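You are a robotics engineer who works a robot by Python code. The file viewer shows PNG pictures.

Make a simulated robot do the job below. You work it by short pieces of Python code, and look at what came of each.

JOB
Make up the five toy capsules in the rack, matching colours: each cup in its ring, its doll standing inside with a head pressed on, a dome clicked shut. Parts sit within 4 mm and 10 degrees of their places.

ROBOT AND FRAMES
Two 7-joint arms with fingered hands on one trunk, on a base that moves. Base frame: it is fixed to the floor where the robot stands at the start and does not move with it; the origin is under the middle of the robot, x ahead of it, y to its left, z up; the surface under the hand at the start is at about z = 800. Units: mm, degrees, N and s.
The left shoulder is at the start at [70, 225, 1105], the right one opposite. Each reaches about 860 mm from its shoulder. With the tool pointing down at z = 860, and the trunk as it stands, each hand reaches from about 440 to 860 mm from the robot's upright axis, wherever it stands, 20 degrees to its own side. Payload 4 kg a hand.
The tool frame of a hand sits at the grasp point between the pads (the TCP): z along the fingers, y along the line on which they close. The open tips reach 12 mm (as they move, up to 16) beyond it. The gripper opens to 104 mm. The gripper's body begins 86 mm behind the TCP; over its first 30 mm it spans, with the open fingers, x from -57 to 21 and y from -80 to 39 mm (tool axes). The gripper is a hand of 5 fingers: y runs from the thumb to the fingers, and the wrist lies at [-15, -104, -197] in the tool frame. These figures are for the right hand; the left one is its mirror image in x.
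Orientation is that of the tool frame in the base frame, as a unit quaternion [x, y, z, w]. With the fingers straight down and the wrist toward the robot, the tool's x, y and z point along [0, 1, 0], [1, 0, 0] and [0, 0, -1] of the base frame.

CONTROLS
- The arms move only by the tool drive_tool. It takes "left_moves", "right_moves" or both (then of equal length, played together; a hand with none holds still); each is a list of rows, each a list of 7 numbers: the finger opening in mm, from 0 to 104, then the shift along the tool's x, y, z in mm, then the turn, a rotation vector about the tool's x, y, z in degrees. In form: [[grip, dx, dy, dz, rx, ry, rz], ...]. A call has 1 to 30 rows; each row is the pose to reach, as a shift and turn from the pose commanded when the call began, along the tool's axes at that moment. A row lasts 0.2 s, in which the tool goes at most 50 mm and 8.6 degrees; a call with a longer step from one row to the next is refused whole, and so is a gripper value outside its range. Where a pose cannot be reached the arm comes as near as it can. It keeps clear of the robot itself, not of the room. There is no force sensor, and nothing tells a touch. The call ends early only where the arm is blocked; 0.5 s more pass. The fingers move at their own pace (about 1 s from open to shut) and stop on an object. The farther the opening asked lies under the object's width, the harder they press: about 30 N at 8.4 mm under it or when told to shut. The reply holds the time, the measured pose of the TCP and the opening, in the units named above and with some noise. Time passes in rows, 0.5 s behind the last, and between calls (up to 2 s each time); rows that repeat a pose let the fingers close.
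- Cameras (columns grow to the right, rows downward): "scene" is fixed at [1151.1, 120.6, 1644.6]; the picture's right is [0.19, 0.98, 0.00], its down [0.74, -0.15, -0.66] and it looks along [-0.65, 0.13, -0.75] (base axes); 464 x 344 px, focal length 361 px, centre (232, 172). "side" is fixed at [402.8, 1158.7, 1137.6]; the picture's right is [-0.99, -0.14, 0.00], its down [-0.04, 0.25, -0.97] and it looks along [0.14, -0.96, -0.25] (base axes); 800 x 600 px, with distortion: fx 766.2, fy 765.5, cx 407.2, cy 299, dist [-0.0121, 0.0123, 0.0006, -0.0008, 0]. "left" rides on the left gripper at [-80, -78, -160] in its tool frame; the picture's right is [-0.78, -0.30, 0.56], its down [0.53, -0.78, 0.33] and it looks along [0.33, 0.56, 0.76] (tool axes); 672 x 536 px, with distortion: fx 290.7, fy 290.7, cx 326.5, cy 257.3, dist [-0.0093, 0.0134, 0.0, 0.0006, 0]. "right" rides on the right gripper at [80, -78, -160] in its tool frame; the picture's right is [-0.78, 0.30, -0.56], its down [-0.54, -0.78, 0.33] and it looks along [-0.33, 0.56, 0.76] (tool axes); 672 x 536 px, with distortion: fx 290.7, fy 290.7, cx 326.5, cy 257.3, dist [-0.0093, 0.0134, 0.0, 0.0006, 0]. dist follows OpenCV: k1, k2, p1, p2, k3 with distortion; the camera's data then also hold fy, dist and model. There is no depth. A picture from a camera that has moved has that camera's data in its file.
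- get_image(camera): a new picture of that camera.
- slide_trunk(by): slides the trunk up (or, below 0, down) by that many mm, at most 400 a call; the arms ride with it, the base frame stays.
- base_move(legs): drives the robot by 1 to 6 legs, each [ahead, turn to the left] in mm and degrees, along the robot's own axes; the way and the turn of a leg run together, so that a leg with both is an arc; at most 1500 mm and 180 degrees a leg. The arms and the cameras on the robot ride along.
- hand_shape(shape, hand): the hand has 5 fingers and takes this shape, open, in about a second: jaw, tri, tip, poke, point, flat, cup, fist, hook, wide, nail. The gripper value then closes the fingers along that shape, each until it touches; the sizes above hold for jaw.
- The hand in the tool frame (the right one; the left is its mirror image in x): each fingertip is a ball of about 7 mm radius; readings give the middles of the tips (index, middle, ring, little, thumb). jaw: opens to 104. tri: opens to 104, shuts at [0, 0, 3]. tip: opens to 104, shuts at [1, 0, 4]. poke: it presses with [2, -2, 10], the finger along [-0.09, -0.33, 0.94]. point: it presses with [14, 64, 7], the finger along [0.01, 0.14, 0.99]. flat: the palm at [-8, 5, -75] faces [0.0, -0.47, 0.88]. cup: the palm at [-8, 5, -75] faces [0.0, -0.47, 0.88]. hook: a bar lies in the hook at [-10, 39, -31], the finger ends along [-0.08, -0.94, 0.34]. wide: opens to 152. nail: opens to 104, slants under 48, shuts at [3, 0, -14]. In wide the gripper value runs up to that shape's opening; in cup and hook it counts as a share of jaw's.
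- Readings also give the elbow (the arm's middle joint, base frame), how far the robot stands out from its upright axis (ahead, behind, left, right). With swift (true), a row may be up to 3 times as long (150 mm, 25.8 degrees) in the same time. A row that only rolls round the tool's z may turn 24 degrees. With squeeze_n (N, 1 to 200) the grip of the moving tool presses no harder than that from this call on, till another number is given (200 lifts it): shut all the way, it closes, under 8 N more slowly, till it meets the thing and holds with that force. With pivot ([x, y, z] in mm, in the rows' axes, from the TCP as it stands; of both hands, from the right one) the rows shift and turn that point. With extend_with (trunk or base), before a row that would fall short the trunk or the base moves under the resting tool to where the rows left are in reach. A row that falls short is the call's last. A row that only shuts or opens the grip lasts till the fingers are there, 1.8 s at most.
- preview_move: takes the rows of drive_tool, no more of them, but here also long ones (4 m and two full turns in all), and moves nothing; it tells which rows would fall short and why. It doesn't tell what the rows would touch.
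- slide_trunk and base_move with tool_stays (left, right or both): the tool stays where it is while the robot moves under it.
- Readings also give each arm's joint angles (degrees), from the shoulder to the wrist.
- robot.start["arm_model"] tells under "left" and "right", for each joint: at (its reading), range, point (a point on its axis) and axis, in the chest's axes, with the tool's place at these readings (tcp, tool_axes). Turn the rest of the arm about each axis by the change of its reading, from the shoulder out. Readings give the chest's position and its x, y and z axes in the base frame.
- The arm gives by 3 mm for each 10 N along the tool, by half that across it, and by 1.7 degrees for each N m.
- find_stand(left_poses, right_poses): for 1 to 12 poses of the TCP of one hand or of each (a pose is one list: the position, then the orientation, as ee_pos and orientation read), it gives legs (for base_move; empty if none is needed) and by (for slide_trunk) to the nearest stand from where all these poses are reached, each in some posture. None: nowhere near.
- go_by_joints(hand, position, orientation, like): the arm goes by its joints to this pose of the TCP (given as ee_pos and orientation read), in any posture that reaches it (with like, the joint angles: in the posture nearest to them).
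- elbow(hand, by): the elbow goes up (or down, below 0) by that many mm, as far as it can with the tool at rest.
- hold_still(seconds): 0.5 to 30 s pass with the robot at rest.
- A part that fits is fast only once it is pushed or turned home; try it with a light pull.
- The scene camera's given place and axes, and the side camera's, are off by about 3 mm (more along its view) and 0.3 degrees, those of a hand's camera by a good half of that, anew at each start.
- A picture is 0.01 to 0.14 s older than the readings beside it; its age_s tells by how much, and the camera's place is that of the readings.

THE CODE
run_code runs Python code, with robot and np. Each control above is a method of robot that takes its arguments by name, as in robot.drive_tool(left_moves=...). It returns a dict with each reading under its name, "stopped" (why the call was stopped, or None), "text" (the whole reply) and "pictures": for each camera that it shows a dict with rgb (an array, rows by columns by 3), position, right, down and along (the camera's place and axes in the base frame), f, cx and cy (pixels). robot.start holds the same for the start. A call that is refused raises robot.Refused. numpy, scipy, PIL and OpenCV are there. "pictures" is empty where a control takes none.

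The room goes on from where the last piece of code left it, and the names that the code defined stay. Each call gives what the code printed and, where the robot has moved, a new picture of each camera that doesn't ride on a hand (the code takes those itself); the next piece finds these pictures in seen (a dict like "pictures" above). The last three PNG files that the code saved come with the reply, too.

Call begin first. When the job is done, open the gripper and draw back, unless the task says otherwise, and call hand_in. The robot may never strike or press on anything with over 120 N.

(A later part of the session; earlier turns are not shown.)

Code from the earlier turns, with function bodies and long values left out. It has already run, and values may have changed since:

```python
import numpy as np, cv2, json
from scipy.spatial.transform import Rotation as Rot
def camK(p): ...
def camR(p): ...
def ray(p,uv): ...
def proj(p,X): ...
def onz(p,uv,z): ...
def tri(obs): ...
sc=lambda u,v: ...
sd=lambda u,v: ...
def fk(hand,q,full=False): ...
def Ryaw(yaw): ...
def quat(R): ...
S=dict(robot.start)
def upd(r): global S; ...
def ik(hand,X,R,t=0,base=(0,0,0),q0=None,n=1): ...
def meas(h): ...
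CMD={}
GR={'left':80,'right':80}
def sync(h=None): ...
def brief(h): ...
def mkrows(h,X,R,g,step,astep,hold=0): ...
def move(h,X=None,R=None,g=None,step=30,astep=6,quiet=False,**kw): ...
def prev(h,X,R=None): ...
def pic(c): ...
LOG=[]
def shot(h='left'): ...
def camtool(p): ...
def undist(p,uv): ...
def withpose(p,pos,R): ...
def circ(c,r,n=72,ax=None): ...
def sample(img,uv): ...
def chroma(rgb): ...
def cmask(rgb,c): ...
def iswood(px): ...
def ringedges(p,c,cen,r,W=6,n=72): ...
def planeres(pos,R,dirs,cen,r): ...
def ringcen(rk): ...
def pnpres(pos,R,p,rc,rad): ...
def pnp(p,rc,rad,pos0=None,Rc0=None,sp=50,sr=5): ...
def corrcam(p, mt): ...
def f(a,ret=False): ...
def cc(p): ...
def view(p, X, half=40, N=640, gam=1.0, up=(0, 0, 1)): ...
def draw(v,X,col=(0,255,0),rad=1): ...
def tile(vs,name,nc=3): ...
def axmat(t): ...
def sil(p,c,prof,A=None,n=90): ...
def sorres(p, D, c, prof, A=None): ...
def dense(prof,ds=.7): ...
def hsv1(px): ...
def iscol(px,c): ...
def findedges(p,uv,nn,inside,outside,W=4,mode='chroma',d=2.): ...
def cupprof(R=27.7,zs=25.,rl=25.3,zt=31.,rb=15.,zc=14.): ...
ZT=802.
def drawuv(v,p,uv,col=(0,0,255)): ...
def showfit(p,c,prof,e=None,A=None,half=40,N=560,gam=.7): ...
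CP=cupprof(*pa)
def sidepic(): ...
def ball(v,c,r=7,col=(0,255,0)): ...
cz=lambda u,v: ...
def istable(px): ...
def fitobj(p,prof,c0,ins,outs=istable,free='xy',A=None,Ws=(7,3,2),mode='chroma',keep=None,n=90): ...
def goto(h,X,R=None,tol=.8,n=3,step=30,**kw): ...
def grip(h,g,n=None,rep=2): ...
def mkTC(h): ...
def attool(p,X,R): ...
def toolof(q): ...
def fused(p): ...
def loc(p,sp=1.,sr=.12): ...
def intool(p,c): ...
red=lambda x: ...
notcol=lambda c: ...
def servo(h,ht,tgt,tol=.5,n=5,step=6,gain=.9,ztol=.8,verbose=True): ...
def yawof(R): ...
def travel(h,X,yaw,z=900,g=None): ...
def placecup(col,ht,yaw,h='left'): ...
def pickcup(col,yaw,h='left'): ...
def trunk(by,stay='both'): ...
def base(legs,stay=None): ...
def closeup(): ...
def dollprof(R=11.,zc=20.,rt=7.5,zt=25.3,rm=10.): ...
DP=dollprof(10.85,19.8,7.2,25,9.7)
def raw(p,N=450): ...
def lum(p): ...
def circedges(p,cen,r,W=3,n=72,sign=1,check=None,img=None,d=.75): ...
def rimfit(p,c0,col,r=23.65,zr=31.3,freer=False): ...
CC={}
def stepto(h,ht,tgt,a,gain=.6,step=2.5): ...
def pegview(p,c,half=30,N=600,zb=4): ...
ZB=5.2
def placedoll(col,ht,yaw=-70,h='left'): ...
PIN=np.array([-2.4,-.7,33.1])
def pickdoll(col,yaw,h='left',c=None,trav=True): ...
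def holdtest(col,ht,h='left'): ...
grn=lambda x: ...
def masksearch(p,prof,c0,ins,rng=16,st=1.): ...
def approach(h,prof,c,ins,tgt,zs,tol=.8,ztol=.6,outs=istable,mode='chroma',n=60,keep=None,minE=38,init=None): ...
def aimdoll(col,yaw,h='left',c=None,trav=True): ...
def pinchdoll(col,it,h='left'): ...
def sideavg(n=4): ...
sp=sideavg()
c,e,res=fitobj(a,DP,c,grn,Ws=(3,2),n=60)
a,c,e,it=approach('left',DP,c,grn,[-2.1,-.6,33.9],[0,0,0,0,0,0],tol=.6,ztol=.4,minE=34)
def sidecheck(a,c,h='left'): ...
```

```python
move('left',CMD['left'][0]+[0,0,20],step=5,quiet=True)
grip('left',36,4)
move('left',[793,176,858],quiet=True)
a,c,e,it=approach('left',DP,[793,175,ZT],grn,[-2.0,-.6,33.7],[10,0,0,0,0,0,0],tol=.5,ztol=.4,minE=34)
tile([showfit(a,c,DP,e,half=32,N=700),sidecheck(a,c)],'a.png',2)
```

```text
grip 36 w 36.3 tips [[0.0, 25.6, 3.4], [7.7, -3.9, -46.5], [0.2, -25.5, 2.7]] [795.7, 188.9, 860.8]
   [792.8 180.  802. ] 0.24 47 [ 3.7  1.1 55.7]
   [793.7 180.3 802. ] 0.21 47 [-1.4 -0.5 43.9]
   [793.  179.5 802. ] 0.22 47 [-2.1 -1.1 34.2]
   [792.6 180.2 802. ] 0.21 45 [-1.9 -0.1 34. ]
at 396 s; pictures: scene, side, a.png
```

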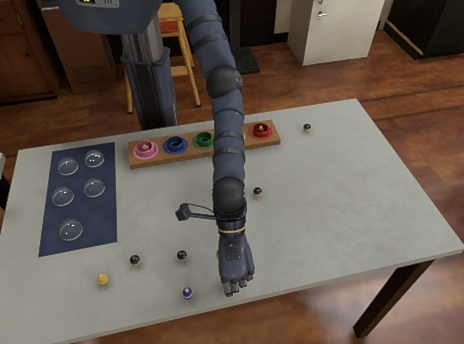

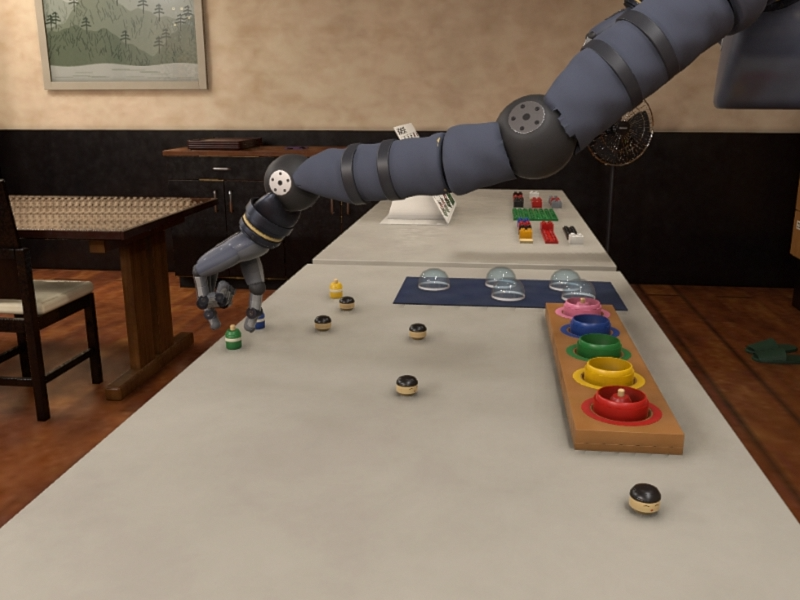

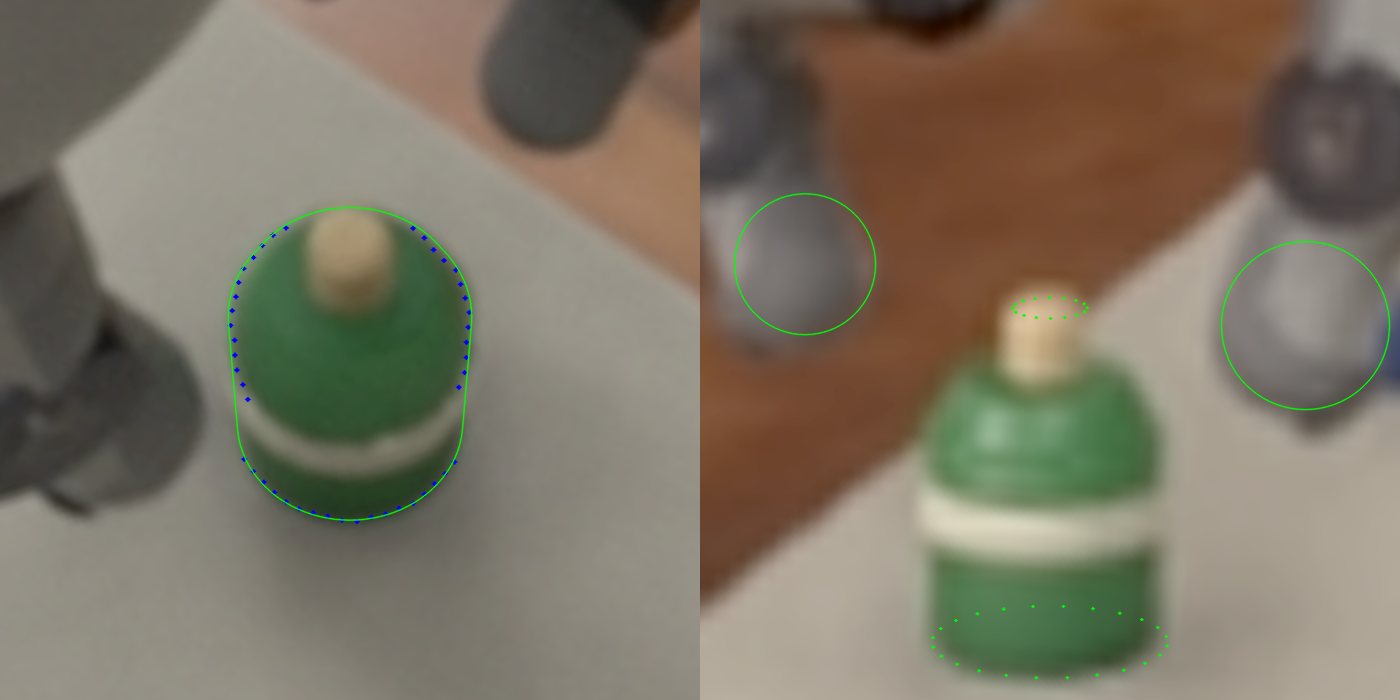

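```python
def watch(col,ht,h='left'):
    a=fused(shot(h)); X,R=a['tool']; c,e,res=fitobj(a,DP,X+R@ht,lambda x:iscol(x,col),Ws=(3,2)); print('   in tool',intool(a,c),'w',S[h+'_width'],[S[h+'_fingertips'][i] for i in(0,4)],'z',S[h+'_ee_pos'][2]); return a,intool(a,c)
it=np.array([-2.2,-.5,33.2]); ims=[]
grip('left',20,2,3); grip('left',13,2,3)
a,_=watch('green',it); ims.append(raw(a,360))
grip('left',0,2,5)
a,_=watch('green',it); ims.append(raw(a,360))
upd(robot.hold_still(seconds=3))
a,_=watch('green',it); ims.append(raw(a,360))
if S['left_width']>2:
    move('left',CMD['left'][0]+[0,0,3.5],step=1,quiet=True)
    a,_=watch('green',it); ims.append(raw(a,360))
    upd(robot.hold_still(seconds=3))
    a,ht=watch('green',it); ims.append(raw(a,360))
tile(ims,'b.png',5)
X,R=a['tool']; tile([showfit(a,X+R@it,DP,half=32,N=600),showfit(sideavg(),X+R@it,DP,half=32,N=600)],'a.png',2)
```

```text
grip 20 w 20.2 tips [[-0.8, 16.8, 4.7], [9.6, -4.1, -46.7], [0.0, -18.6, 3.2]] [794.2, 181.7, 836.5]
grip 13 w 14.7 tips [[-1.3, 13.6, 4.1], [9.6, -4.1, -46.7], [0.3, -15.3, 3.3]] [794.1, 181.8, 836.5]
   in tool [-2.2 -0.8 33.2] w 14.7 [[-1.3, 13.6, 4.1], [0.3, -15.3, 3.3]] z 836.5
grip 0 w 1.6 tips [[-2.5, 9.4, 3.6], [9.8, -2.7, -50.6], [-0.1, -10.1, 3.6]] [794.1, 181.9, 836.9]
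   in tool [-2.5 -0.6 33.2] w 1.6 [[-2.5, 9.4, 3.6], [-0.1, -10.1, 3.6]] z 836.9
   in tool [-2.4 -0.6 33.2] w 1.6 [[-1.2, 9.2, 3.5], [-1.1, -9.9, 3.1]] z 836.9
at 405 s; pictures: scene, side, b.png, a.png
```

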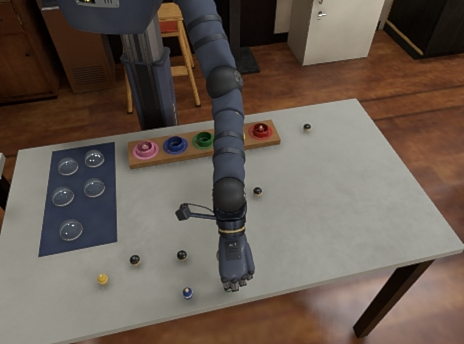

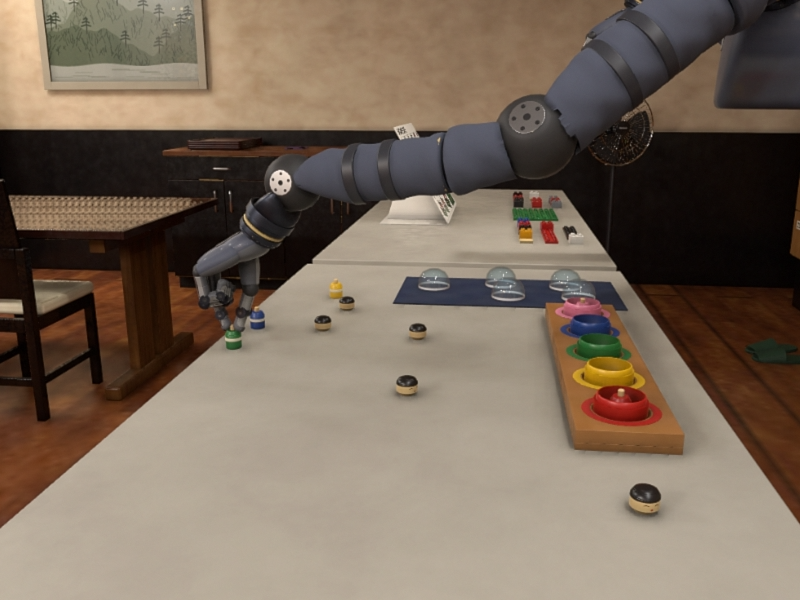

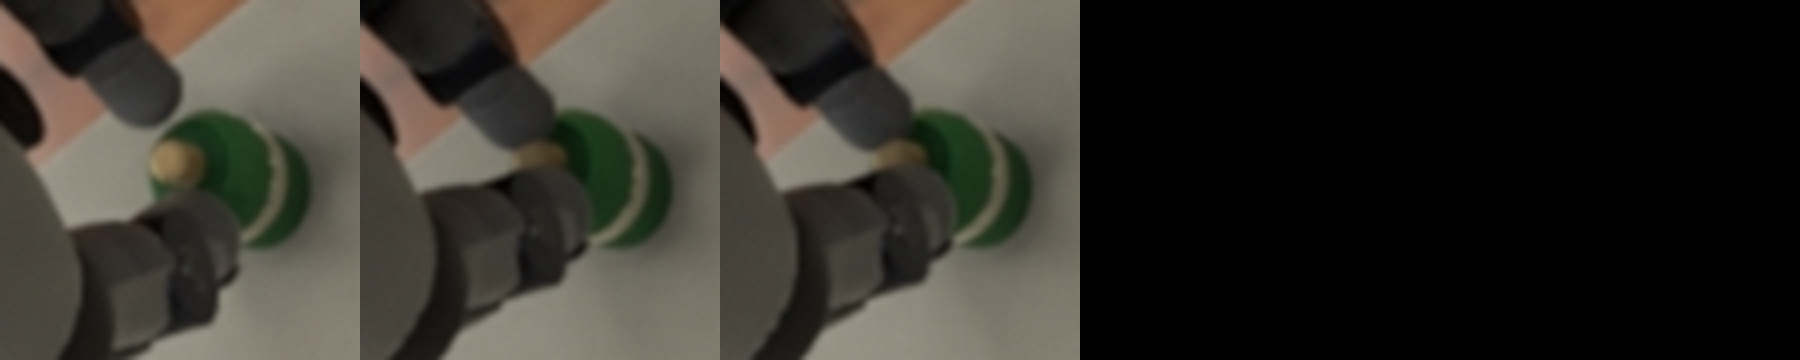

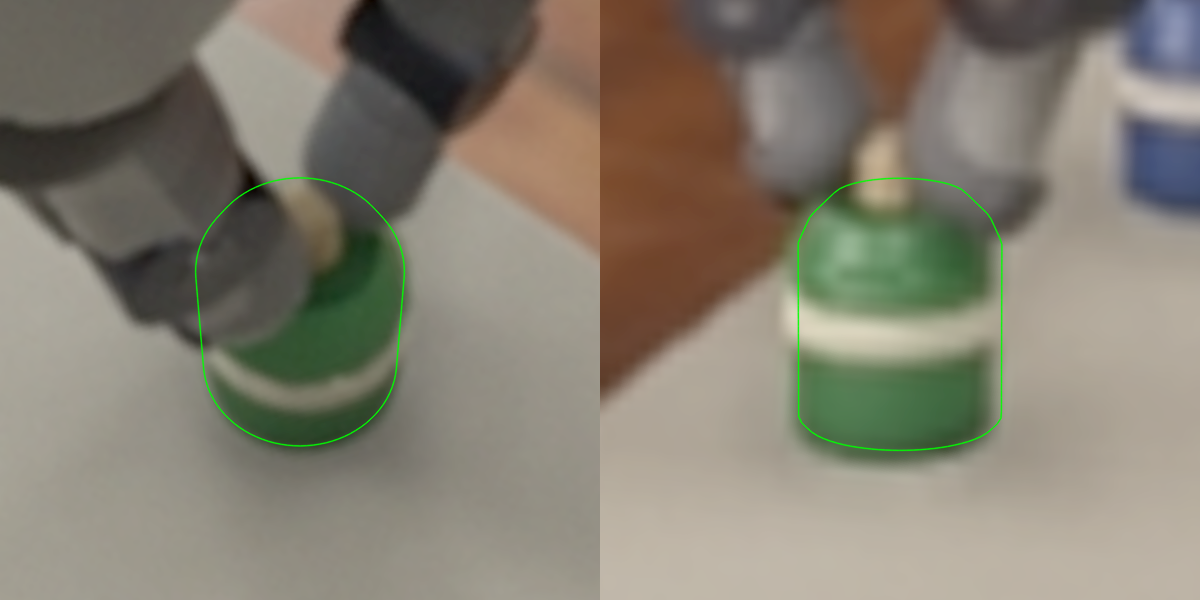

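```python
def gap(h='left'): T=np.array(S[h+'_fingertips']); return T[0,1]-T[4,1]
def holdtest(col,ht,h='left'):
    ins=lambda x:iscol(x,col); p0=LOG[-1]
    for k in range(3):
        upd(robot.drive_tool(**{h+'_moves':[[0,10,0,0,0,0,0],[0,0,0,0,0,0,0],[0,0,-10,0,0,0,0],[0,0,0,0,0,0,0]]*2}))
        upd(robot.hold_still(seconds=6))
        a=fused(shot(h)); X,R=a['tool']; c,e,res=fitobj(a,DP,X+R@ht,ins,Ws=(3,2)); h2=intool(a,c)
        print('test',h2,h2-ht,round(res,2),S[h+'_width'],[S[h+'_fingertips'][i] for i in(0,4)])
        ok=np.linalg.norm(h2-ht)<.35; ht=h2
        if ok or gap(h)<14: break
    tile([raw(p0),raw(a),showfit(a,c,DP,e,half=30,N=450),showfit(sideavg(),c,DP,half=30,N=450)],'c.png',4)
    assert ok and gap(h)>14 and np.linalg.norm((ht-PIN)[:2])<2.5
    return ht
move('left',CMD['left'][0]+[0,0,4.5],step=1,quiet=True)
a,ht=watch('green',it)
upd(robot.hold_still(seconds=3))
a,ht=watch('green',it)
assert gap()>14
ht=holdtest('green',ht)
```

```text
in tool [-2.5 -0.5 33.2] w 1.4 [[-1.2, 9.2, 3.5], [-0.3, -10.3, 3.6]] z 840.4
   in tool [-2.6 -0.6 33.2] w 1.4 [[-1.2, 9.2, 3.5], [-0.3, -10.3, 3.6]] z 840.1
test [-2.7 -0.4 33.2] [-0.1  0.2 -0. ] 0.19 1.4 [[-1.2, 9.2, 3.5], [-0.3, -10.3, 3.6]]
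at 417 s; pictures: scene, side, c.png
```

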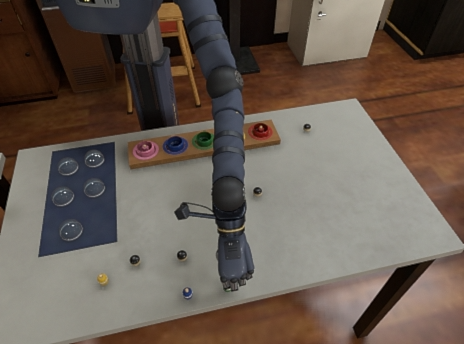

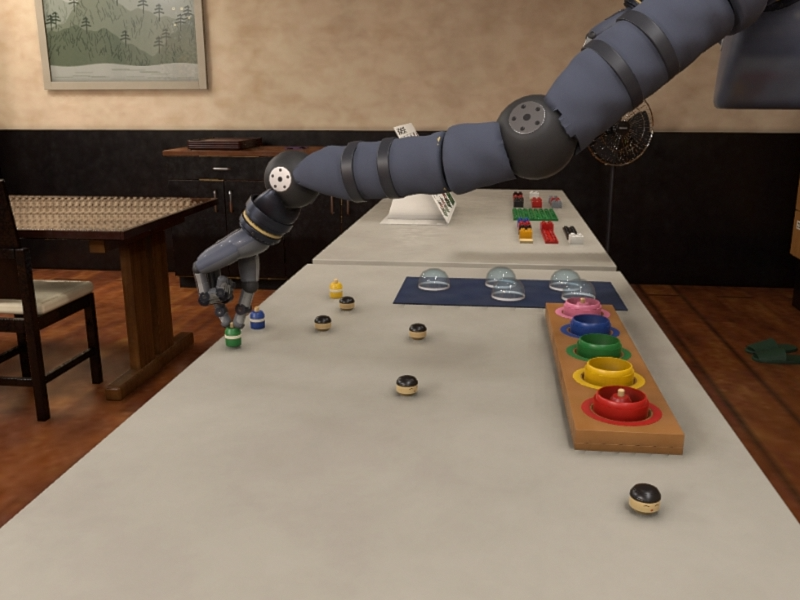

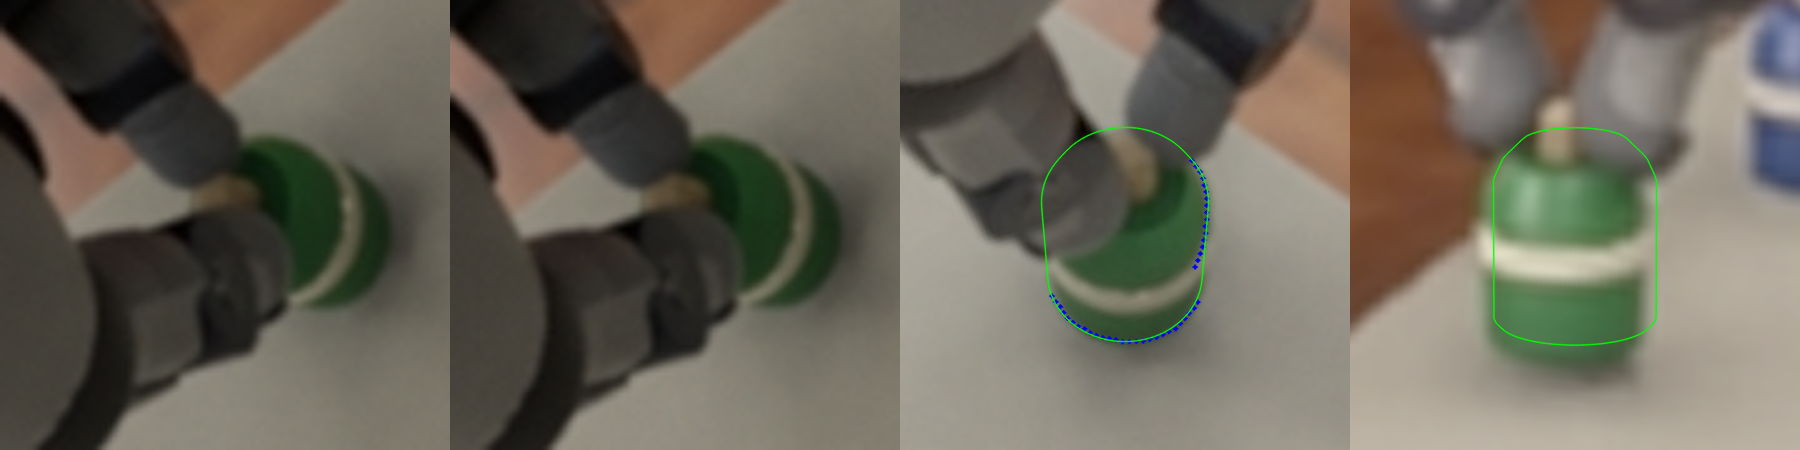

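```python
def carrydoll(col,ht,pts,h='left'):
    move(h,np.r_[CMD[h][0][:2],848],step=4,quiet=True)
    for x,y,yaw in pts:
        move(h,[x,y,848],Ryaw(yaw),step=15,astep=4,quiet=True)
        a,h2=watch(col,ht,h); assert gap(h)>14 and np.linalg.norm(h2-ht)<1.5; ht=h2
    move(h,np.r_[CMD[h][0][:2],897],step=10,quiet=True)
    a,h2=watch(col,ht,h); assert gap(h)>14 and np.linalg.norm(h2-ht)<1.; print(np.round(S[h+'_joint angles']))
    return h2
ht=carrydoll('green',ht,[(620,205,-30),(420,205,-65)])
prev('left',np.r_[CC['green'][:2],897],Ryaw(-80))
placedoll('green',ht,-80); print(np.round(S['left_joint angles']))
```

```text
in tool [-2.7 -0.3 33.2] w 1.4 [[-1.2, 9.2, 3.5], [-0.3, -10.3, 3.6]] z 848.5
   in tool [-2.5 -0.1 33.2] w 1.4 [[-1.2, 9.2, 3.5], [-0.3, -10.3, 3.6]] z 847.9
   in tool [-2.6  0.1 33.2] w 1.4 [[-1.2, 9.2, 3.5], [-0.3, -10.3, 3.6]] z 897.0
[-50.  71.  14. 122.  76. -33. -29.]
every row is in reach
left fingertips at the last pose, as now bent (base frame): [[297.0, 187.0, 893.0], [304.0, 201.0, 948.0], [319.0, 206.0, 956.0], [330.0, 209.0, 962.0], [294.0, 206.0, 894.0]]
  servo 0 err [-3.5 -1.6 18.3] corr [-0.3 -0.7 -0.4]
  servo 1 err [-1.4 -0.2 -1. ] corr [-0.2 -0.5 -0.2]
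  servo 2 err [-0.3  0.6 -1. ] corr [-1.  -0.4  0.1]
cup [0.5 0.  0. ] 58 0.1269075049284361
  servo 0 err [-0.3  0.6 19. ] corr [-1.  -0.4  0.1]
  servo 1 err [-0.4 -0.9  0.1] corr [ 0.  -0.1 -0.1]
  servo 2 err [ 0.8 -0.1  0.1] corr [-0.  -0.8 -0.8]
  servo 3 err [ 0.7 -0.2  0.1] corr [-0.1 -0.8 -0.8]
  servo 4 err [ 0.2 -0.1  0.6] corr [-0.   0.2 -0.2]
  step err [0.3 0.5 0.3] w 0.2 cmd-tool [0.1 0.6 0.8]
  step err [ 0.2 -0.6  2.8] w 0.2 cmd-tool [ 0.1  1.3 -2. ]
  step err [ 0.6 -2.1  4.2] w 0.2 cmd-tool [-0.4  3.  -6.2]
Traceback (most recent call last):
  File "code56", line 12, in <module>
    placedoll('green',ht,-80); print(np.round(S['left_joint angles']))
    ~~~~~~~~~^^^^^^^^^^^^^^^^
  File "code39", line 32, in placedoll
    assert (X+R@ht-CC[col])[2]<7.2
           ^^^^^^^^^^^^^^^^^^^^^^^
AssertionError
at 443 s; pictures: scene, side
```

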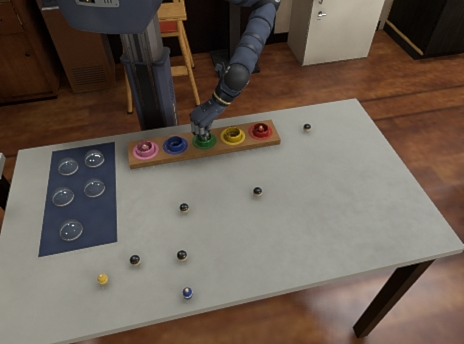

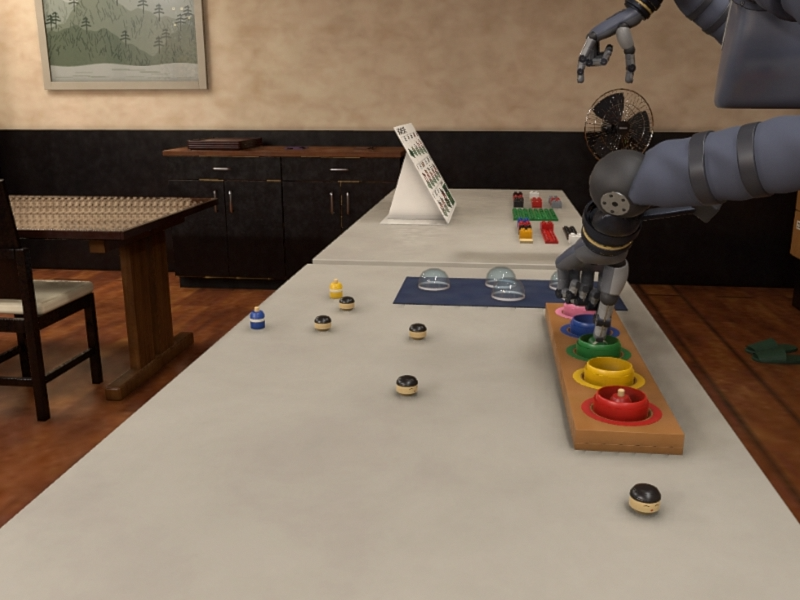

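```python
a0=loc(LOG[-1]); sp0=sideavg()
move('left',CMD['left'][0]+[0.4,-1.8,6],step=2)
a=loc(shot()); X,R=a['tool']; print(X+R@ht-CC['green'],S['left_fingertips'],a0['tips'][[0,4]])
X0,R0_=a0['tool']
tile([showfit(loc(LOG[-5]),loc(LOG[-5])['tool'][0]+R@ht,DP,half=32,N=600,gam=.5),showfit(a0,X0+R0_@ht,DP,half=32,N=600,gam=.5),showfit(a,X+R@ht,DP,half=32,N=600,gam=.5),showfit(fused(LOG[-13]),fused(LOG[-13])['tool'][0]+fused(LOG[-13])['tool'][1]@ht,DP,half=32,N=600,gam=.5),pegview(sp0,CC['green'],zb=ZB),pegview(sideavg(),CC['green'],zb=ZB)],'a.png',3)
```

```text
left pos [298.9 197.  851.8] err [-0.2  0.6  0.1] rot [-0.1 -0.2 -0. ] w 0.2 q [-53.  39.  17. 128.  70. -54. -62.] chest [-0.2, -1.3, 1305.0] t 444.1
[ 0.3 -0.9  8.5] [[-2.0, 1.8, 4.0], [9.0, -4.7, -46.4], [24.8, -7.6, -55.8], [36.4, -8.7, -61.8], [1.0, -9.6, 3.2]] [[-2.9  3.3  4. ]
 [ 0.5 -7.7  4.2]]
at 447 s; pictures: scene, side, a.png
```

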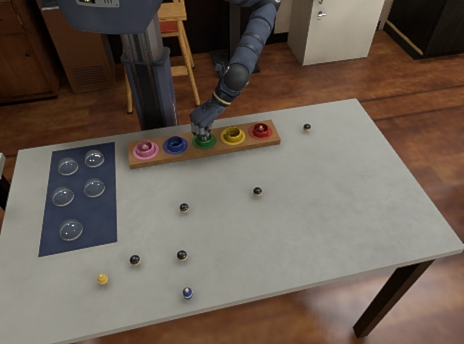

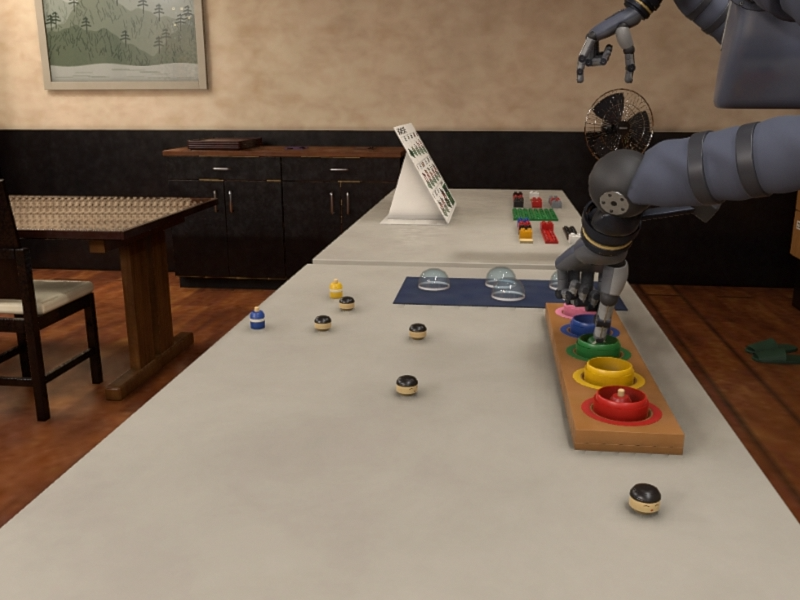

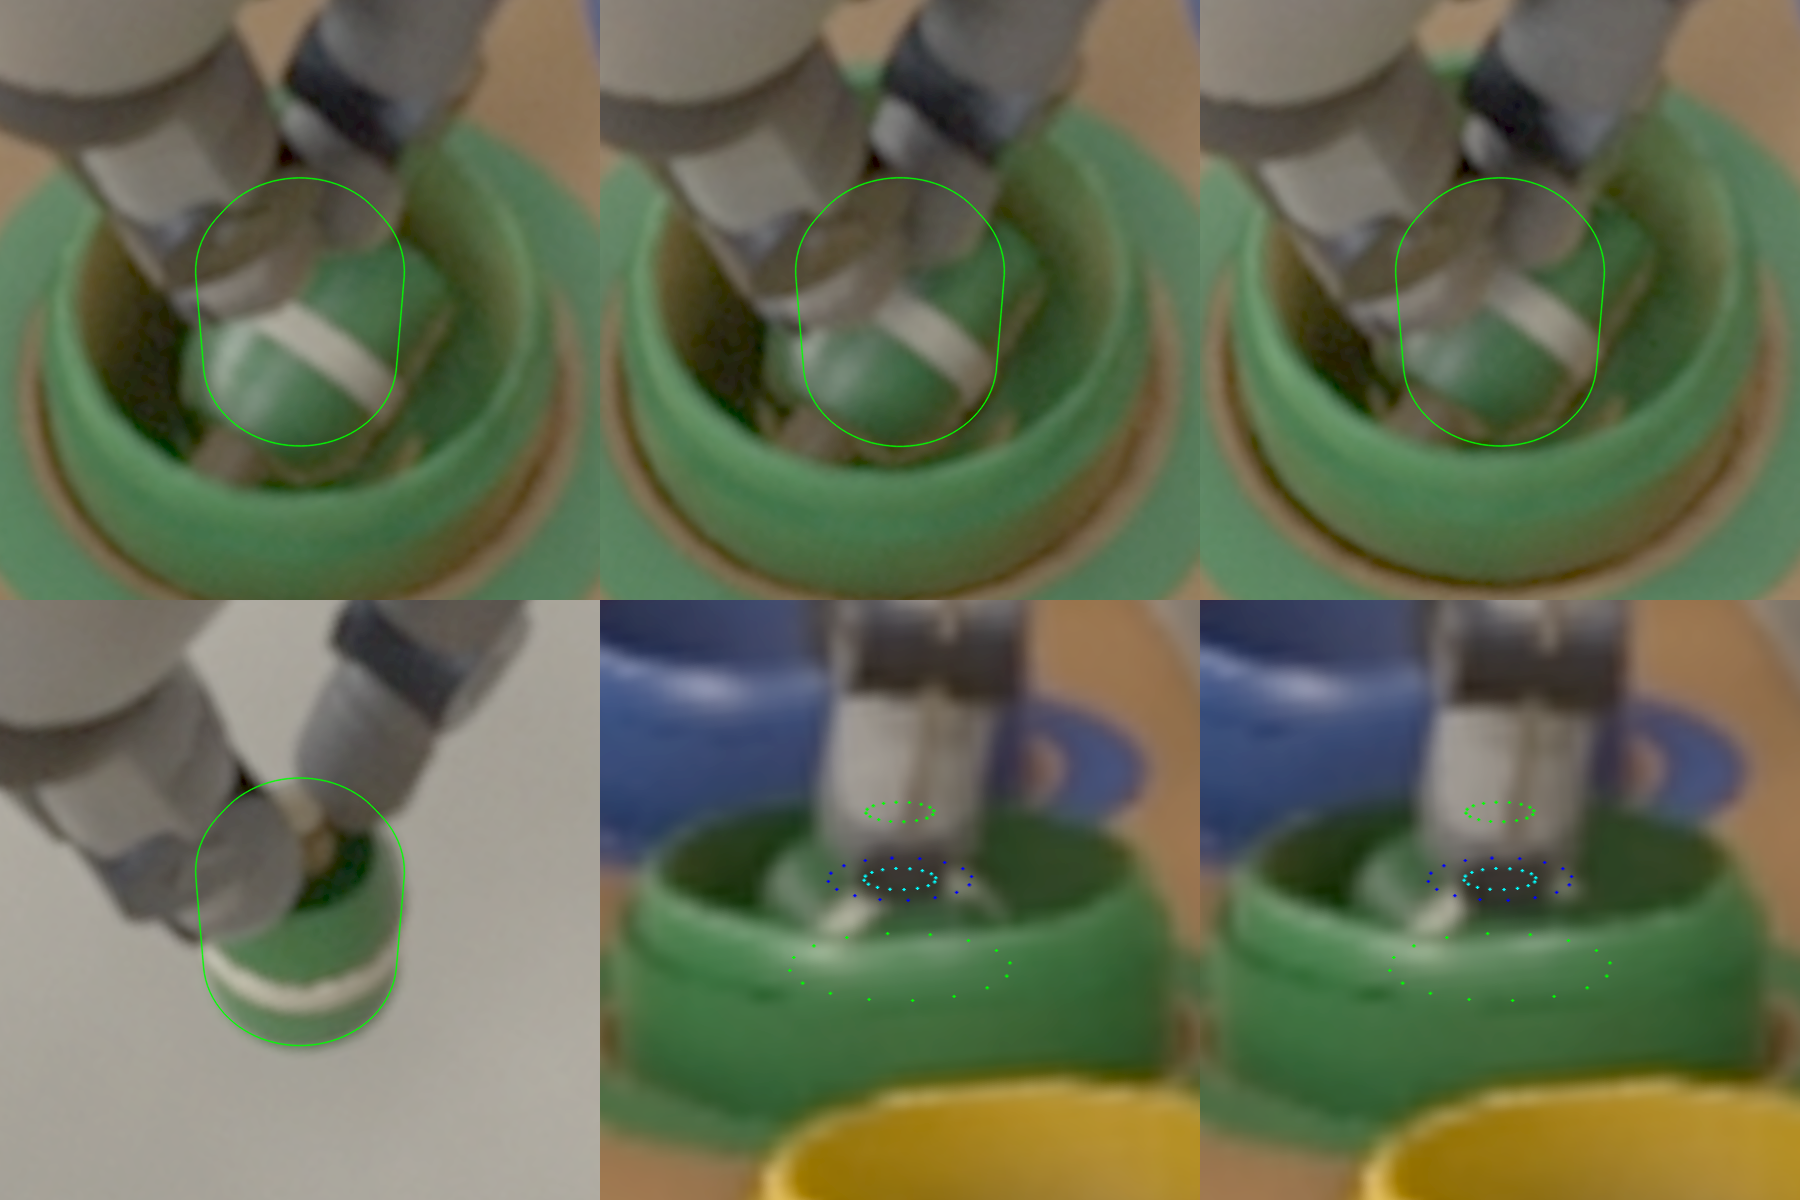

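```python
move('left',CMD['left'][0]+[0,0,35],step=6,quiet=True)
grip('left',60,7)
for p in LOG[-16:]: print(p['i'],p['cmd'][0],p['tips'][[0,4]].ravel())
tile([raw(p,300) for p in LOG[-14:-2]],'b.png',6)
a=loc(shot()); GV=[a]
tile([view(a,CC['green']+[0,0,22],35,700,.55),view(sideavg(),CC['green']+[0,0,22],35,700,.55)],'a.png',2)
```

```text
grip 60 w 58.8 tips [[0.4, 36.8, 4.0], [9.0, -4.6, -46.7], [-0.1, -37.9, 3.2]] [298.9, 195.4, 885.5]
163 [794.3 181.2 839.9] [ -1.2   9.2   3.5  -0.3 -10.3   3.6]
164 [620. 205. 848.] [ -1.2   9.2   3.5  -0.3 -10.3   3.6]
165 [420. 205. 848.] [ -1.2   9.2   3.5  -0.3 -10.3   3.6]
166 [420. 205. 897.] [ -1.2   9.2   3.5  -0.3 -10.3   3.6]
167 [296.2 196.4 897. ] [-2.2  6.2  3.9 -0.1 -7.1  2.5]
168 [298.6 197.5 878.7] [-2.1  4.7  4.5 -0.1 -6.   3.2]
169 [299.6 197.6 879.7] [-2.1  4.7  4.5 -0.1 -6.   3.2]
170 [299.6 197.6 879.7] [-2.1  4.7  4.5 -0.1 -6.   3.2]
171 [299.9 197.2 860.7] [-1.1  5.4  3.8 -0.1 -6.   3.2]
172 [300.1 197.8 860.6] [-1.1  5.4  3.8 -0.1 -6.   3.2]
173 [299.6 197.9 860.5] [-1.1  5.4  3.8 -0.1 -6.   3.2]
174 [299.1 198.  860.4] [-1.1  5.4  3.8 -0.1 -6.   3.2]
175 [299.  198.1 853.8] [-2.2  5.3  3.5  0.9 -7.4  3.9]
176 [298.9 197.8 850. ] [-1.3  4.   3.9  0.9 -7.4  3.9]
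177 [298.7 198.2 845.7] [-2.9  3.3  4.   0.5 -7.7  4.2]
178 [299.1 196.4 851.7] [-2.   1.8  4.   1.  -9.6  3.2]
at 453 s; pictures: scene, side, b.png, a.png
```

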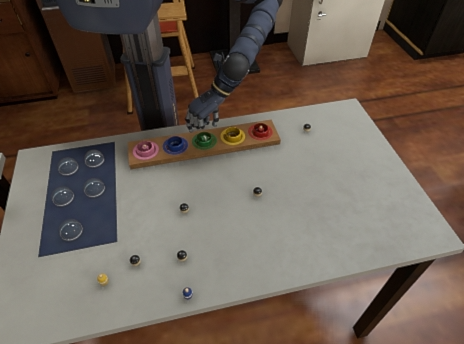

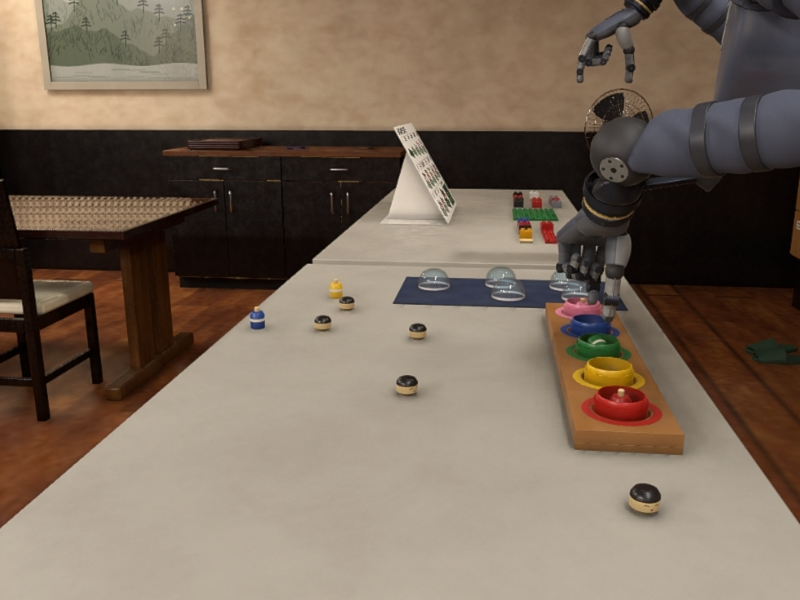

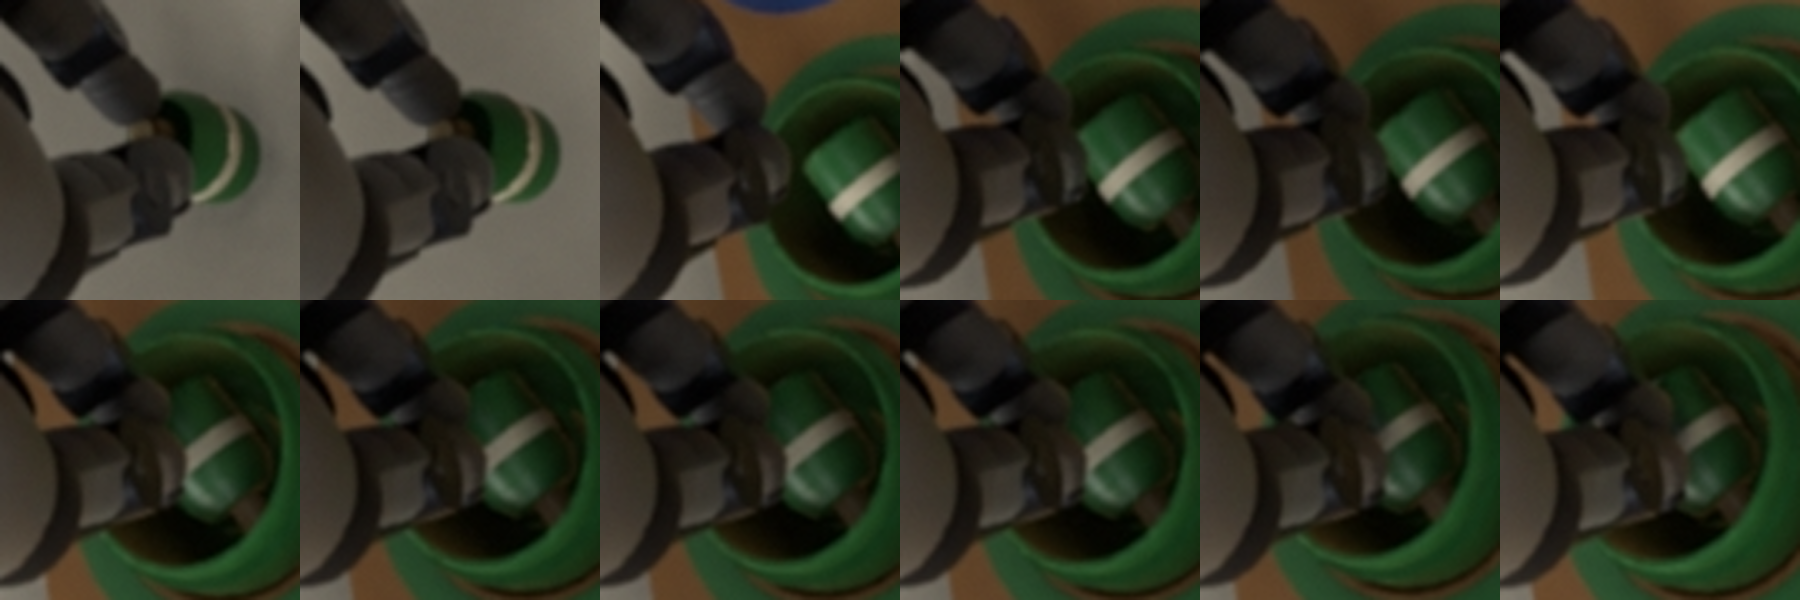

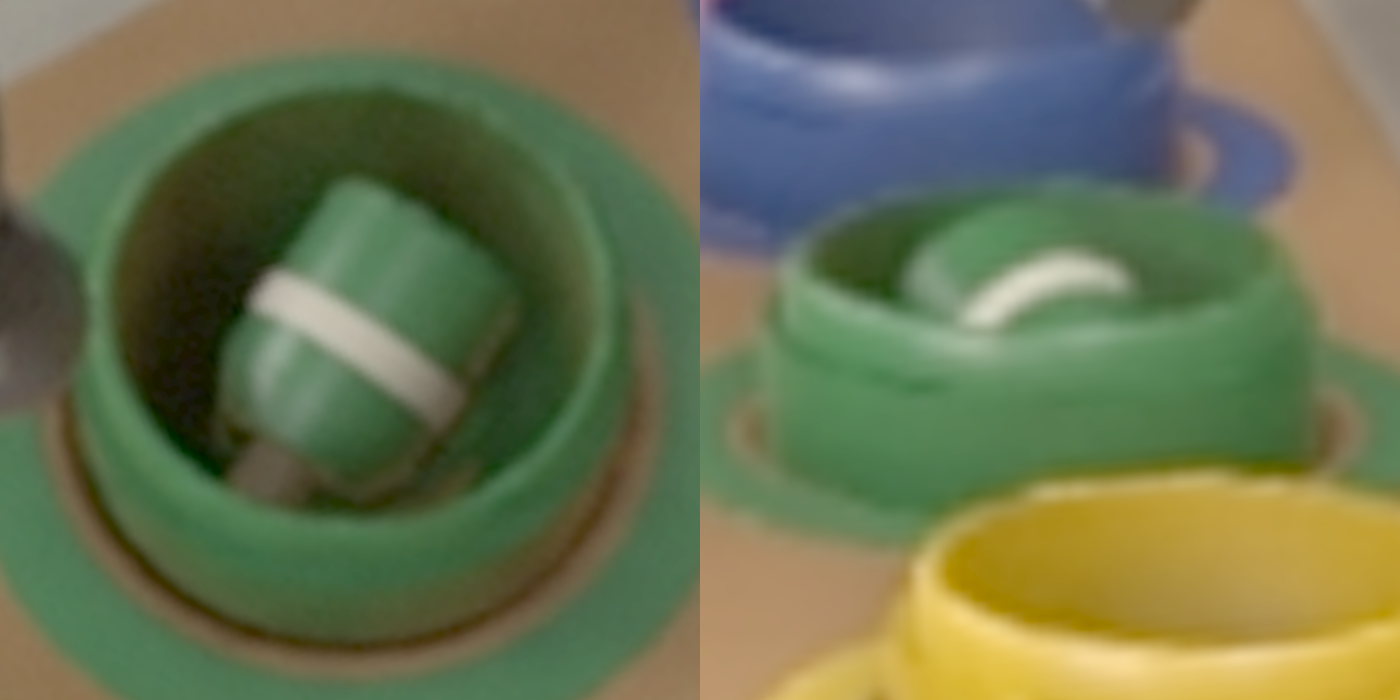

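```python
move('left',CMD['left'][0]+[0,0,15],quiet=True)
upd(robot.hand_shape(shape='tri',hand='left')); GR['left']=104
grip('left',68,7,3)
move('left',np.r_[CC['green'][:2],875],Ryaw(-65),step=12,quiet=True)
a=loc(shot()); c2,e2,r2,rr=rimfit(a,CC['green'],'green'); print(c2-CC['green'],len(e2),r2); CC['green']=c2
ht=np.array([-1.2,0,24.6])
a=servo('left',ht,CC['green']+[0,0,18],tol=1.2,ztol=2,n=3,gain=.7)
a=servo('left',ht,CC['green'],tol=1.,ztol=1,n=3,gain=.7)
X,R=a['tool']; assert np.linalg.norm(X+R@ht-CC['green'])<2
ht=intool(a,CC['green'])
grip('left',62,7); grip('left',0,7,4); assert 58<gap()<70
move('left',CMD['left'][0]+[0,0,16],step=3,quiet=True)
move('left',CMD['left'][0]+[0,0,40],step=8,quiet=True)
a=loc(shot()); X,R=a['tool']; c2,e2,r2,rr=rimfit(a,X+R@ht,'green'); print(ht,intool(a,c2),len(e2),r2); ht=intool(a,c2)
tile([showfit(a,c2,CP,e2,half=45,N=600),showfit(sidepic(),c2,CP,half=45,N=600)],'a.png',2)
def Rtilt(yaw,t): return Ryaw(yaw)@Rot.from_euler('y',t,degrees=True).as_matrix()
b=S['robot x, y, heading']
for yaw in (-20,5,30):
  for t in (-55,0,30):
    R=Rtilt(yaw,t); q,e,m,el=ik('left',[520,220,818],R,200,b,q0=S['left_joint angles']); print(yaw,t,'tool x z',R[2,0].round(2),q.round(0),round(e,1),round(m),el.round(0))
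```

```text
grip 68 w 68.2 tips [[-9.1, 41.2, 3.1], [8.3, 41.3, 4.0], [0.1, -41.3, 3.5]] [297.8, 195.4, 900.4]
[ 1.1 -0.8  0. ] 72 0.12673715399234153
  servo 0 err [-1.9 -1.1 22.8] corr [-0.3 -1.3 -0. ]
  servo 1 err [-1.3  0.4 -0.8] corr [ 0.6 -0.   0.4]
  servo 2 err [-0.7  0.  -0. ] corr [-1.  -0.5 -0. ]
  servo 0 err [-0.7  0.  18. ] corr [-1.  -0.6  0. ]
  servo 1 err [-0.8  0.2 -0.6] corr [-1.4 -0.2 -0.5]
grip 62 w 53.4 tips [[-9.2, 33.8, 4.1], [9.3, 32.8, 3.7], [-0.2, -35.3, 3.4]] [298.1, 196.4, 834.1]
grip 0 w 49.4 tips [[-8.9, 32.3, 4.0], [9.0, 32.3, 3.9], [0.1, -32.7, 2.5]] [298.2, 196.6, 833.9]
[-0.6  0.5 24. ] [-0.3  0.5 24. ] 45 0.17915469865521041
-20 -55 tool x z -0.82 [ -5.  32.  18.  64. 100. -71. -33.] 0.0 44 [  63.  405. 1028.]
-20 0 tool x z 0.0 [-19.  37.   5. 106.  31. -50.   8.] 0.0 38 [   2.  423. 1049.]
-20 30 tool x z 0.5 [-16.  25.  -5. 110. -14. -61.  12.] 0.0 34 [   6.  363. 1011.]
5 -55 tool x z -0.82 [-19.  21.  26.  83.  93. -48. -17.] 0.0 44 [ -10.  351. 1010.]
5 0 tool x z 0.0 [-17.  31.   2. 110.   7. -61.  39.] 0.0 34 [   5.  393. 1028.]
5 30 tool x z 0.5 [ -8.  12.  -3. 105. -30. -76.  24.] 0.0 35 [ 47. 294. 983.]
30 -55 tool x z -0.82 [-29.  20.  16.  97.  67. -14.  22.] 0.0 37 [ -65.  344. 1027.]
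30 0 tool x z 0.0 [-11.  15.   5. 109. -13. -75.  52.] 0.0 35 [ 27. 313. 989.]
30 30 tool x z 0.5 [  2.   3.   2.  95. -42. -90.  36.] 0.0 25 [104. 245. 977.]
at 465 s; pictures: scene, side, a.png
```

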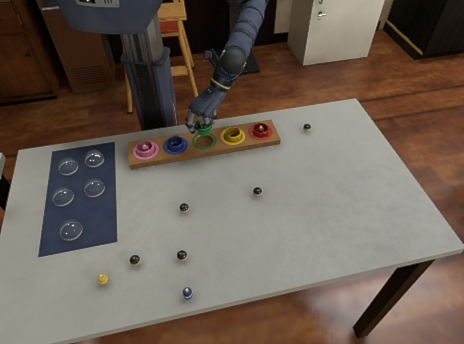

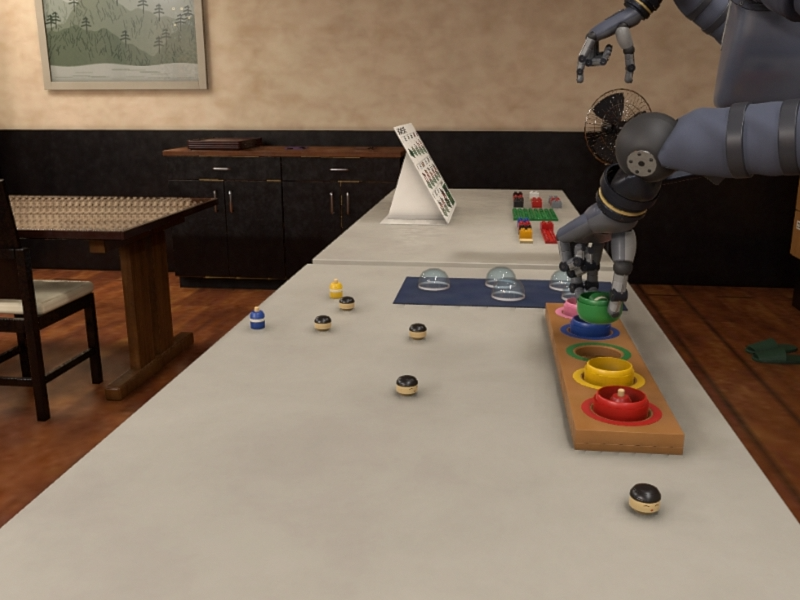

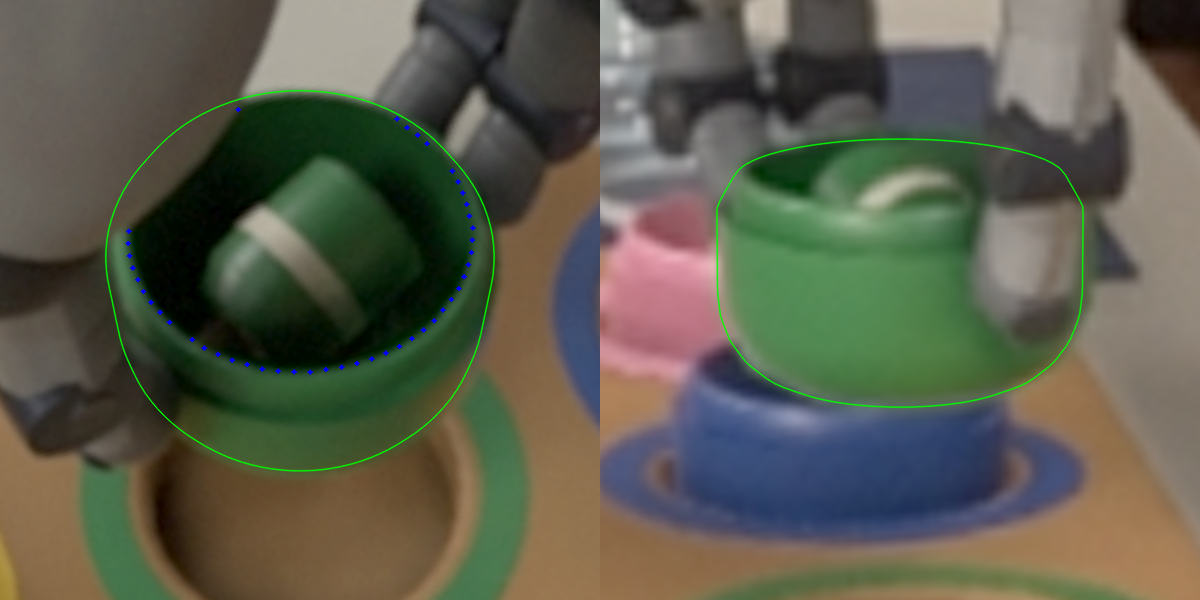

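```python
move('left',[480,215,890],Ryaw(-86),step=15,quiet=True)
move('left',[480,215,ZT+ht[2]+8],step=8,quiet=True)
a=fused(shot()); X,R=a['tool']; print(X+R@ht)
move('left',CMD['left'][0]-[0,0,(X+R@ht)[2]-ZT],step=2)
a=fused(shot()); X,R=a['tool']; cg=np.r_[(X+R@ht)[:2],ZT]; print(X+R@ht)
grip('left',70,7,3)
move('left',CMD['left'][0]+[0,0,50],step=10,quiet=True)
upd(robot.hand_shape(shape='tip',hand='left')); GR['left']=104
GV=[]
for yaw in (-86,-40,5):
    move('left',np.r_[cg[:2],865],Ryaw(yaw),g=60,quiet=True); a=fused(shot()); c2,e2,r2,rr=rimfit(a,cg,'green'); print(c2,r2,len(e2)); a['cup']=c2; GV.append(a)
sp=sideavg(); sp['cup']=fitobj(sp,CP,cg,grn,Ws=(4,2))[0]; print(sp['cup'])
GV.append(sp)
GVv=[view(p,p['cup']+[0,0,23],30,600,.55) for p in GV]
tile(GVv,'a.png',2)
```

```text
[480.5 214.5 808.8]
left pos [480.9 215.4 826.9] err [ 0.9  0.4 -0.3] rot [-0.1 -0.3  0.4] w 49.3 q [-13.  48.   1.  95.  83. -66. -73.] chest [0.5, -0.8, 1303.7] t 471.4
[481.2 214.2 803. ]
grip 70 w 68.9 tips [[-9.3, 41.7, 4.6], [9.6, 41.0, 3.5], [0.4, -43.3, 2.7]] [480.9, 215.5, 827.1]
[479.1 214.  802. ] 0.170749998813379 47
[479.4 214.1 802. ] 0.3471420702578665 42
[478.7 214.1 802. ] 0.196915283329488 41
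[479.4 212.7 802. ]
at 481 s; pictures: scene, side, a.png
```

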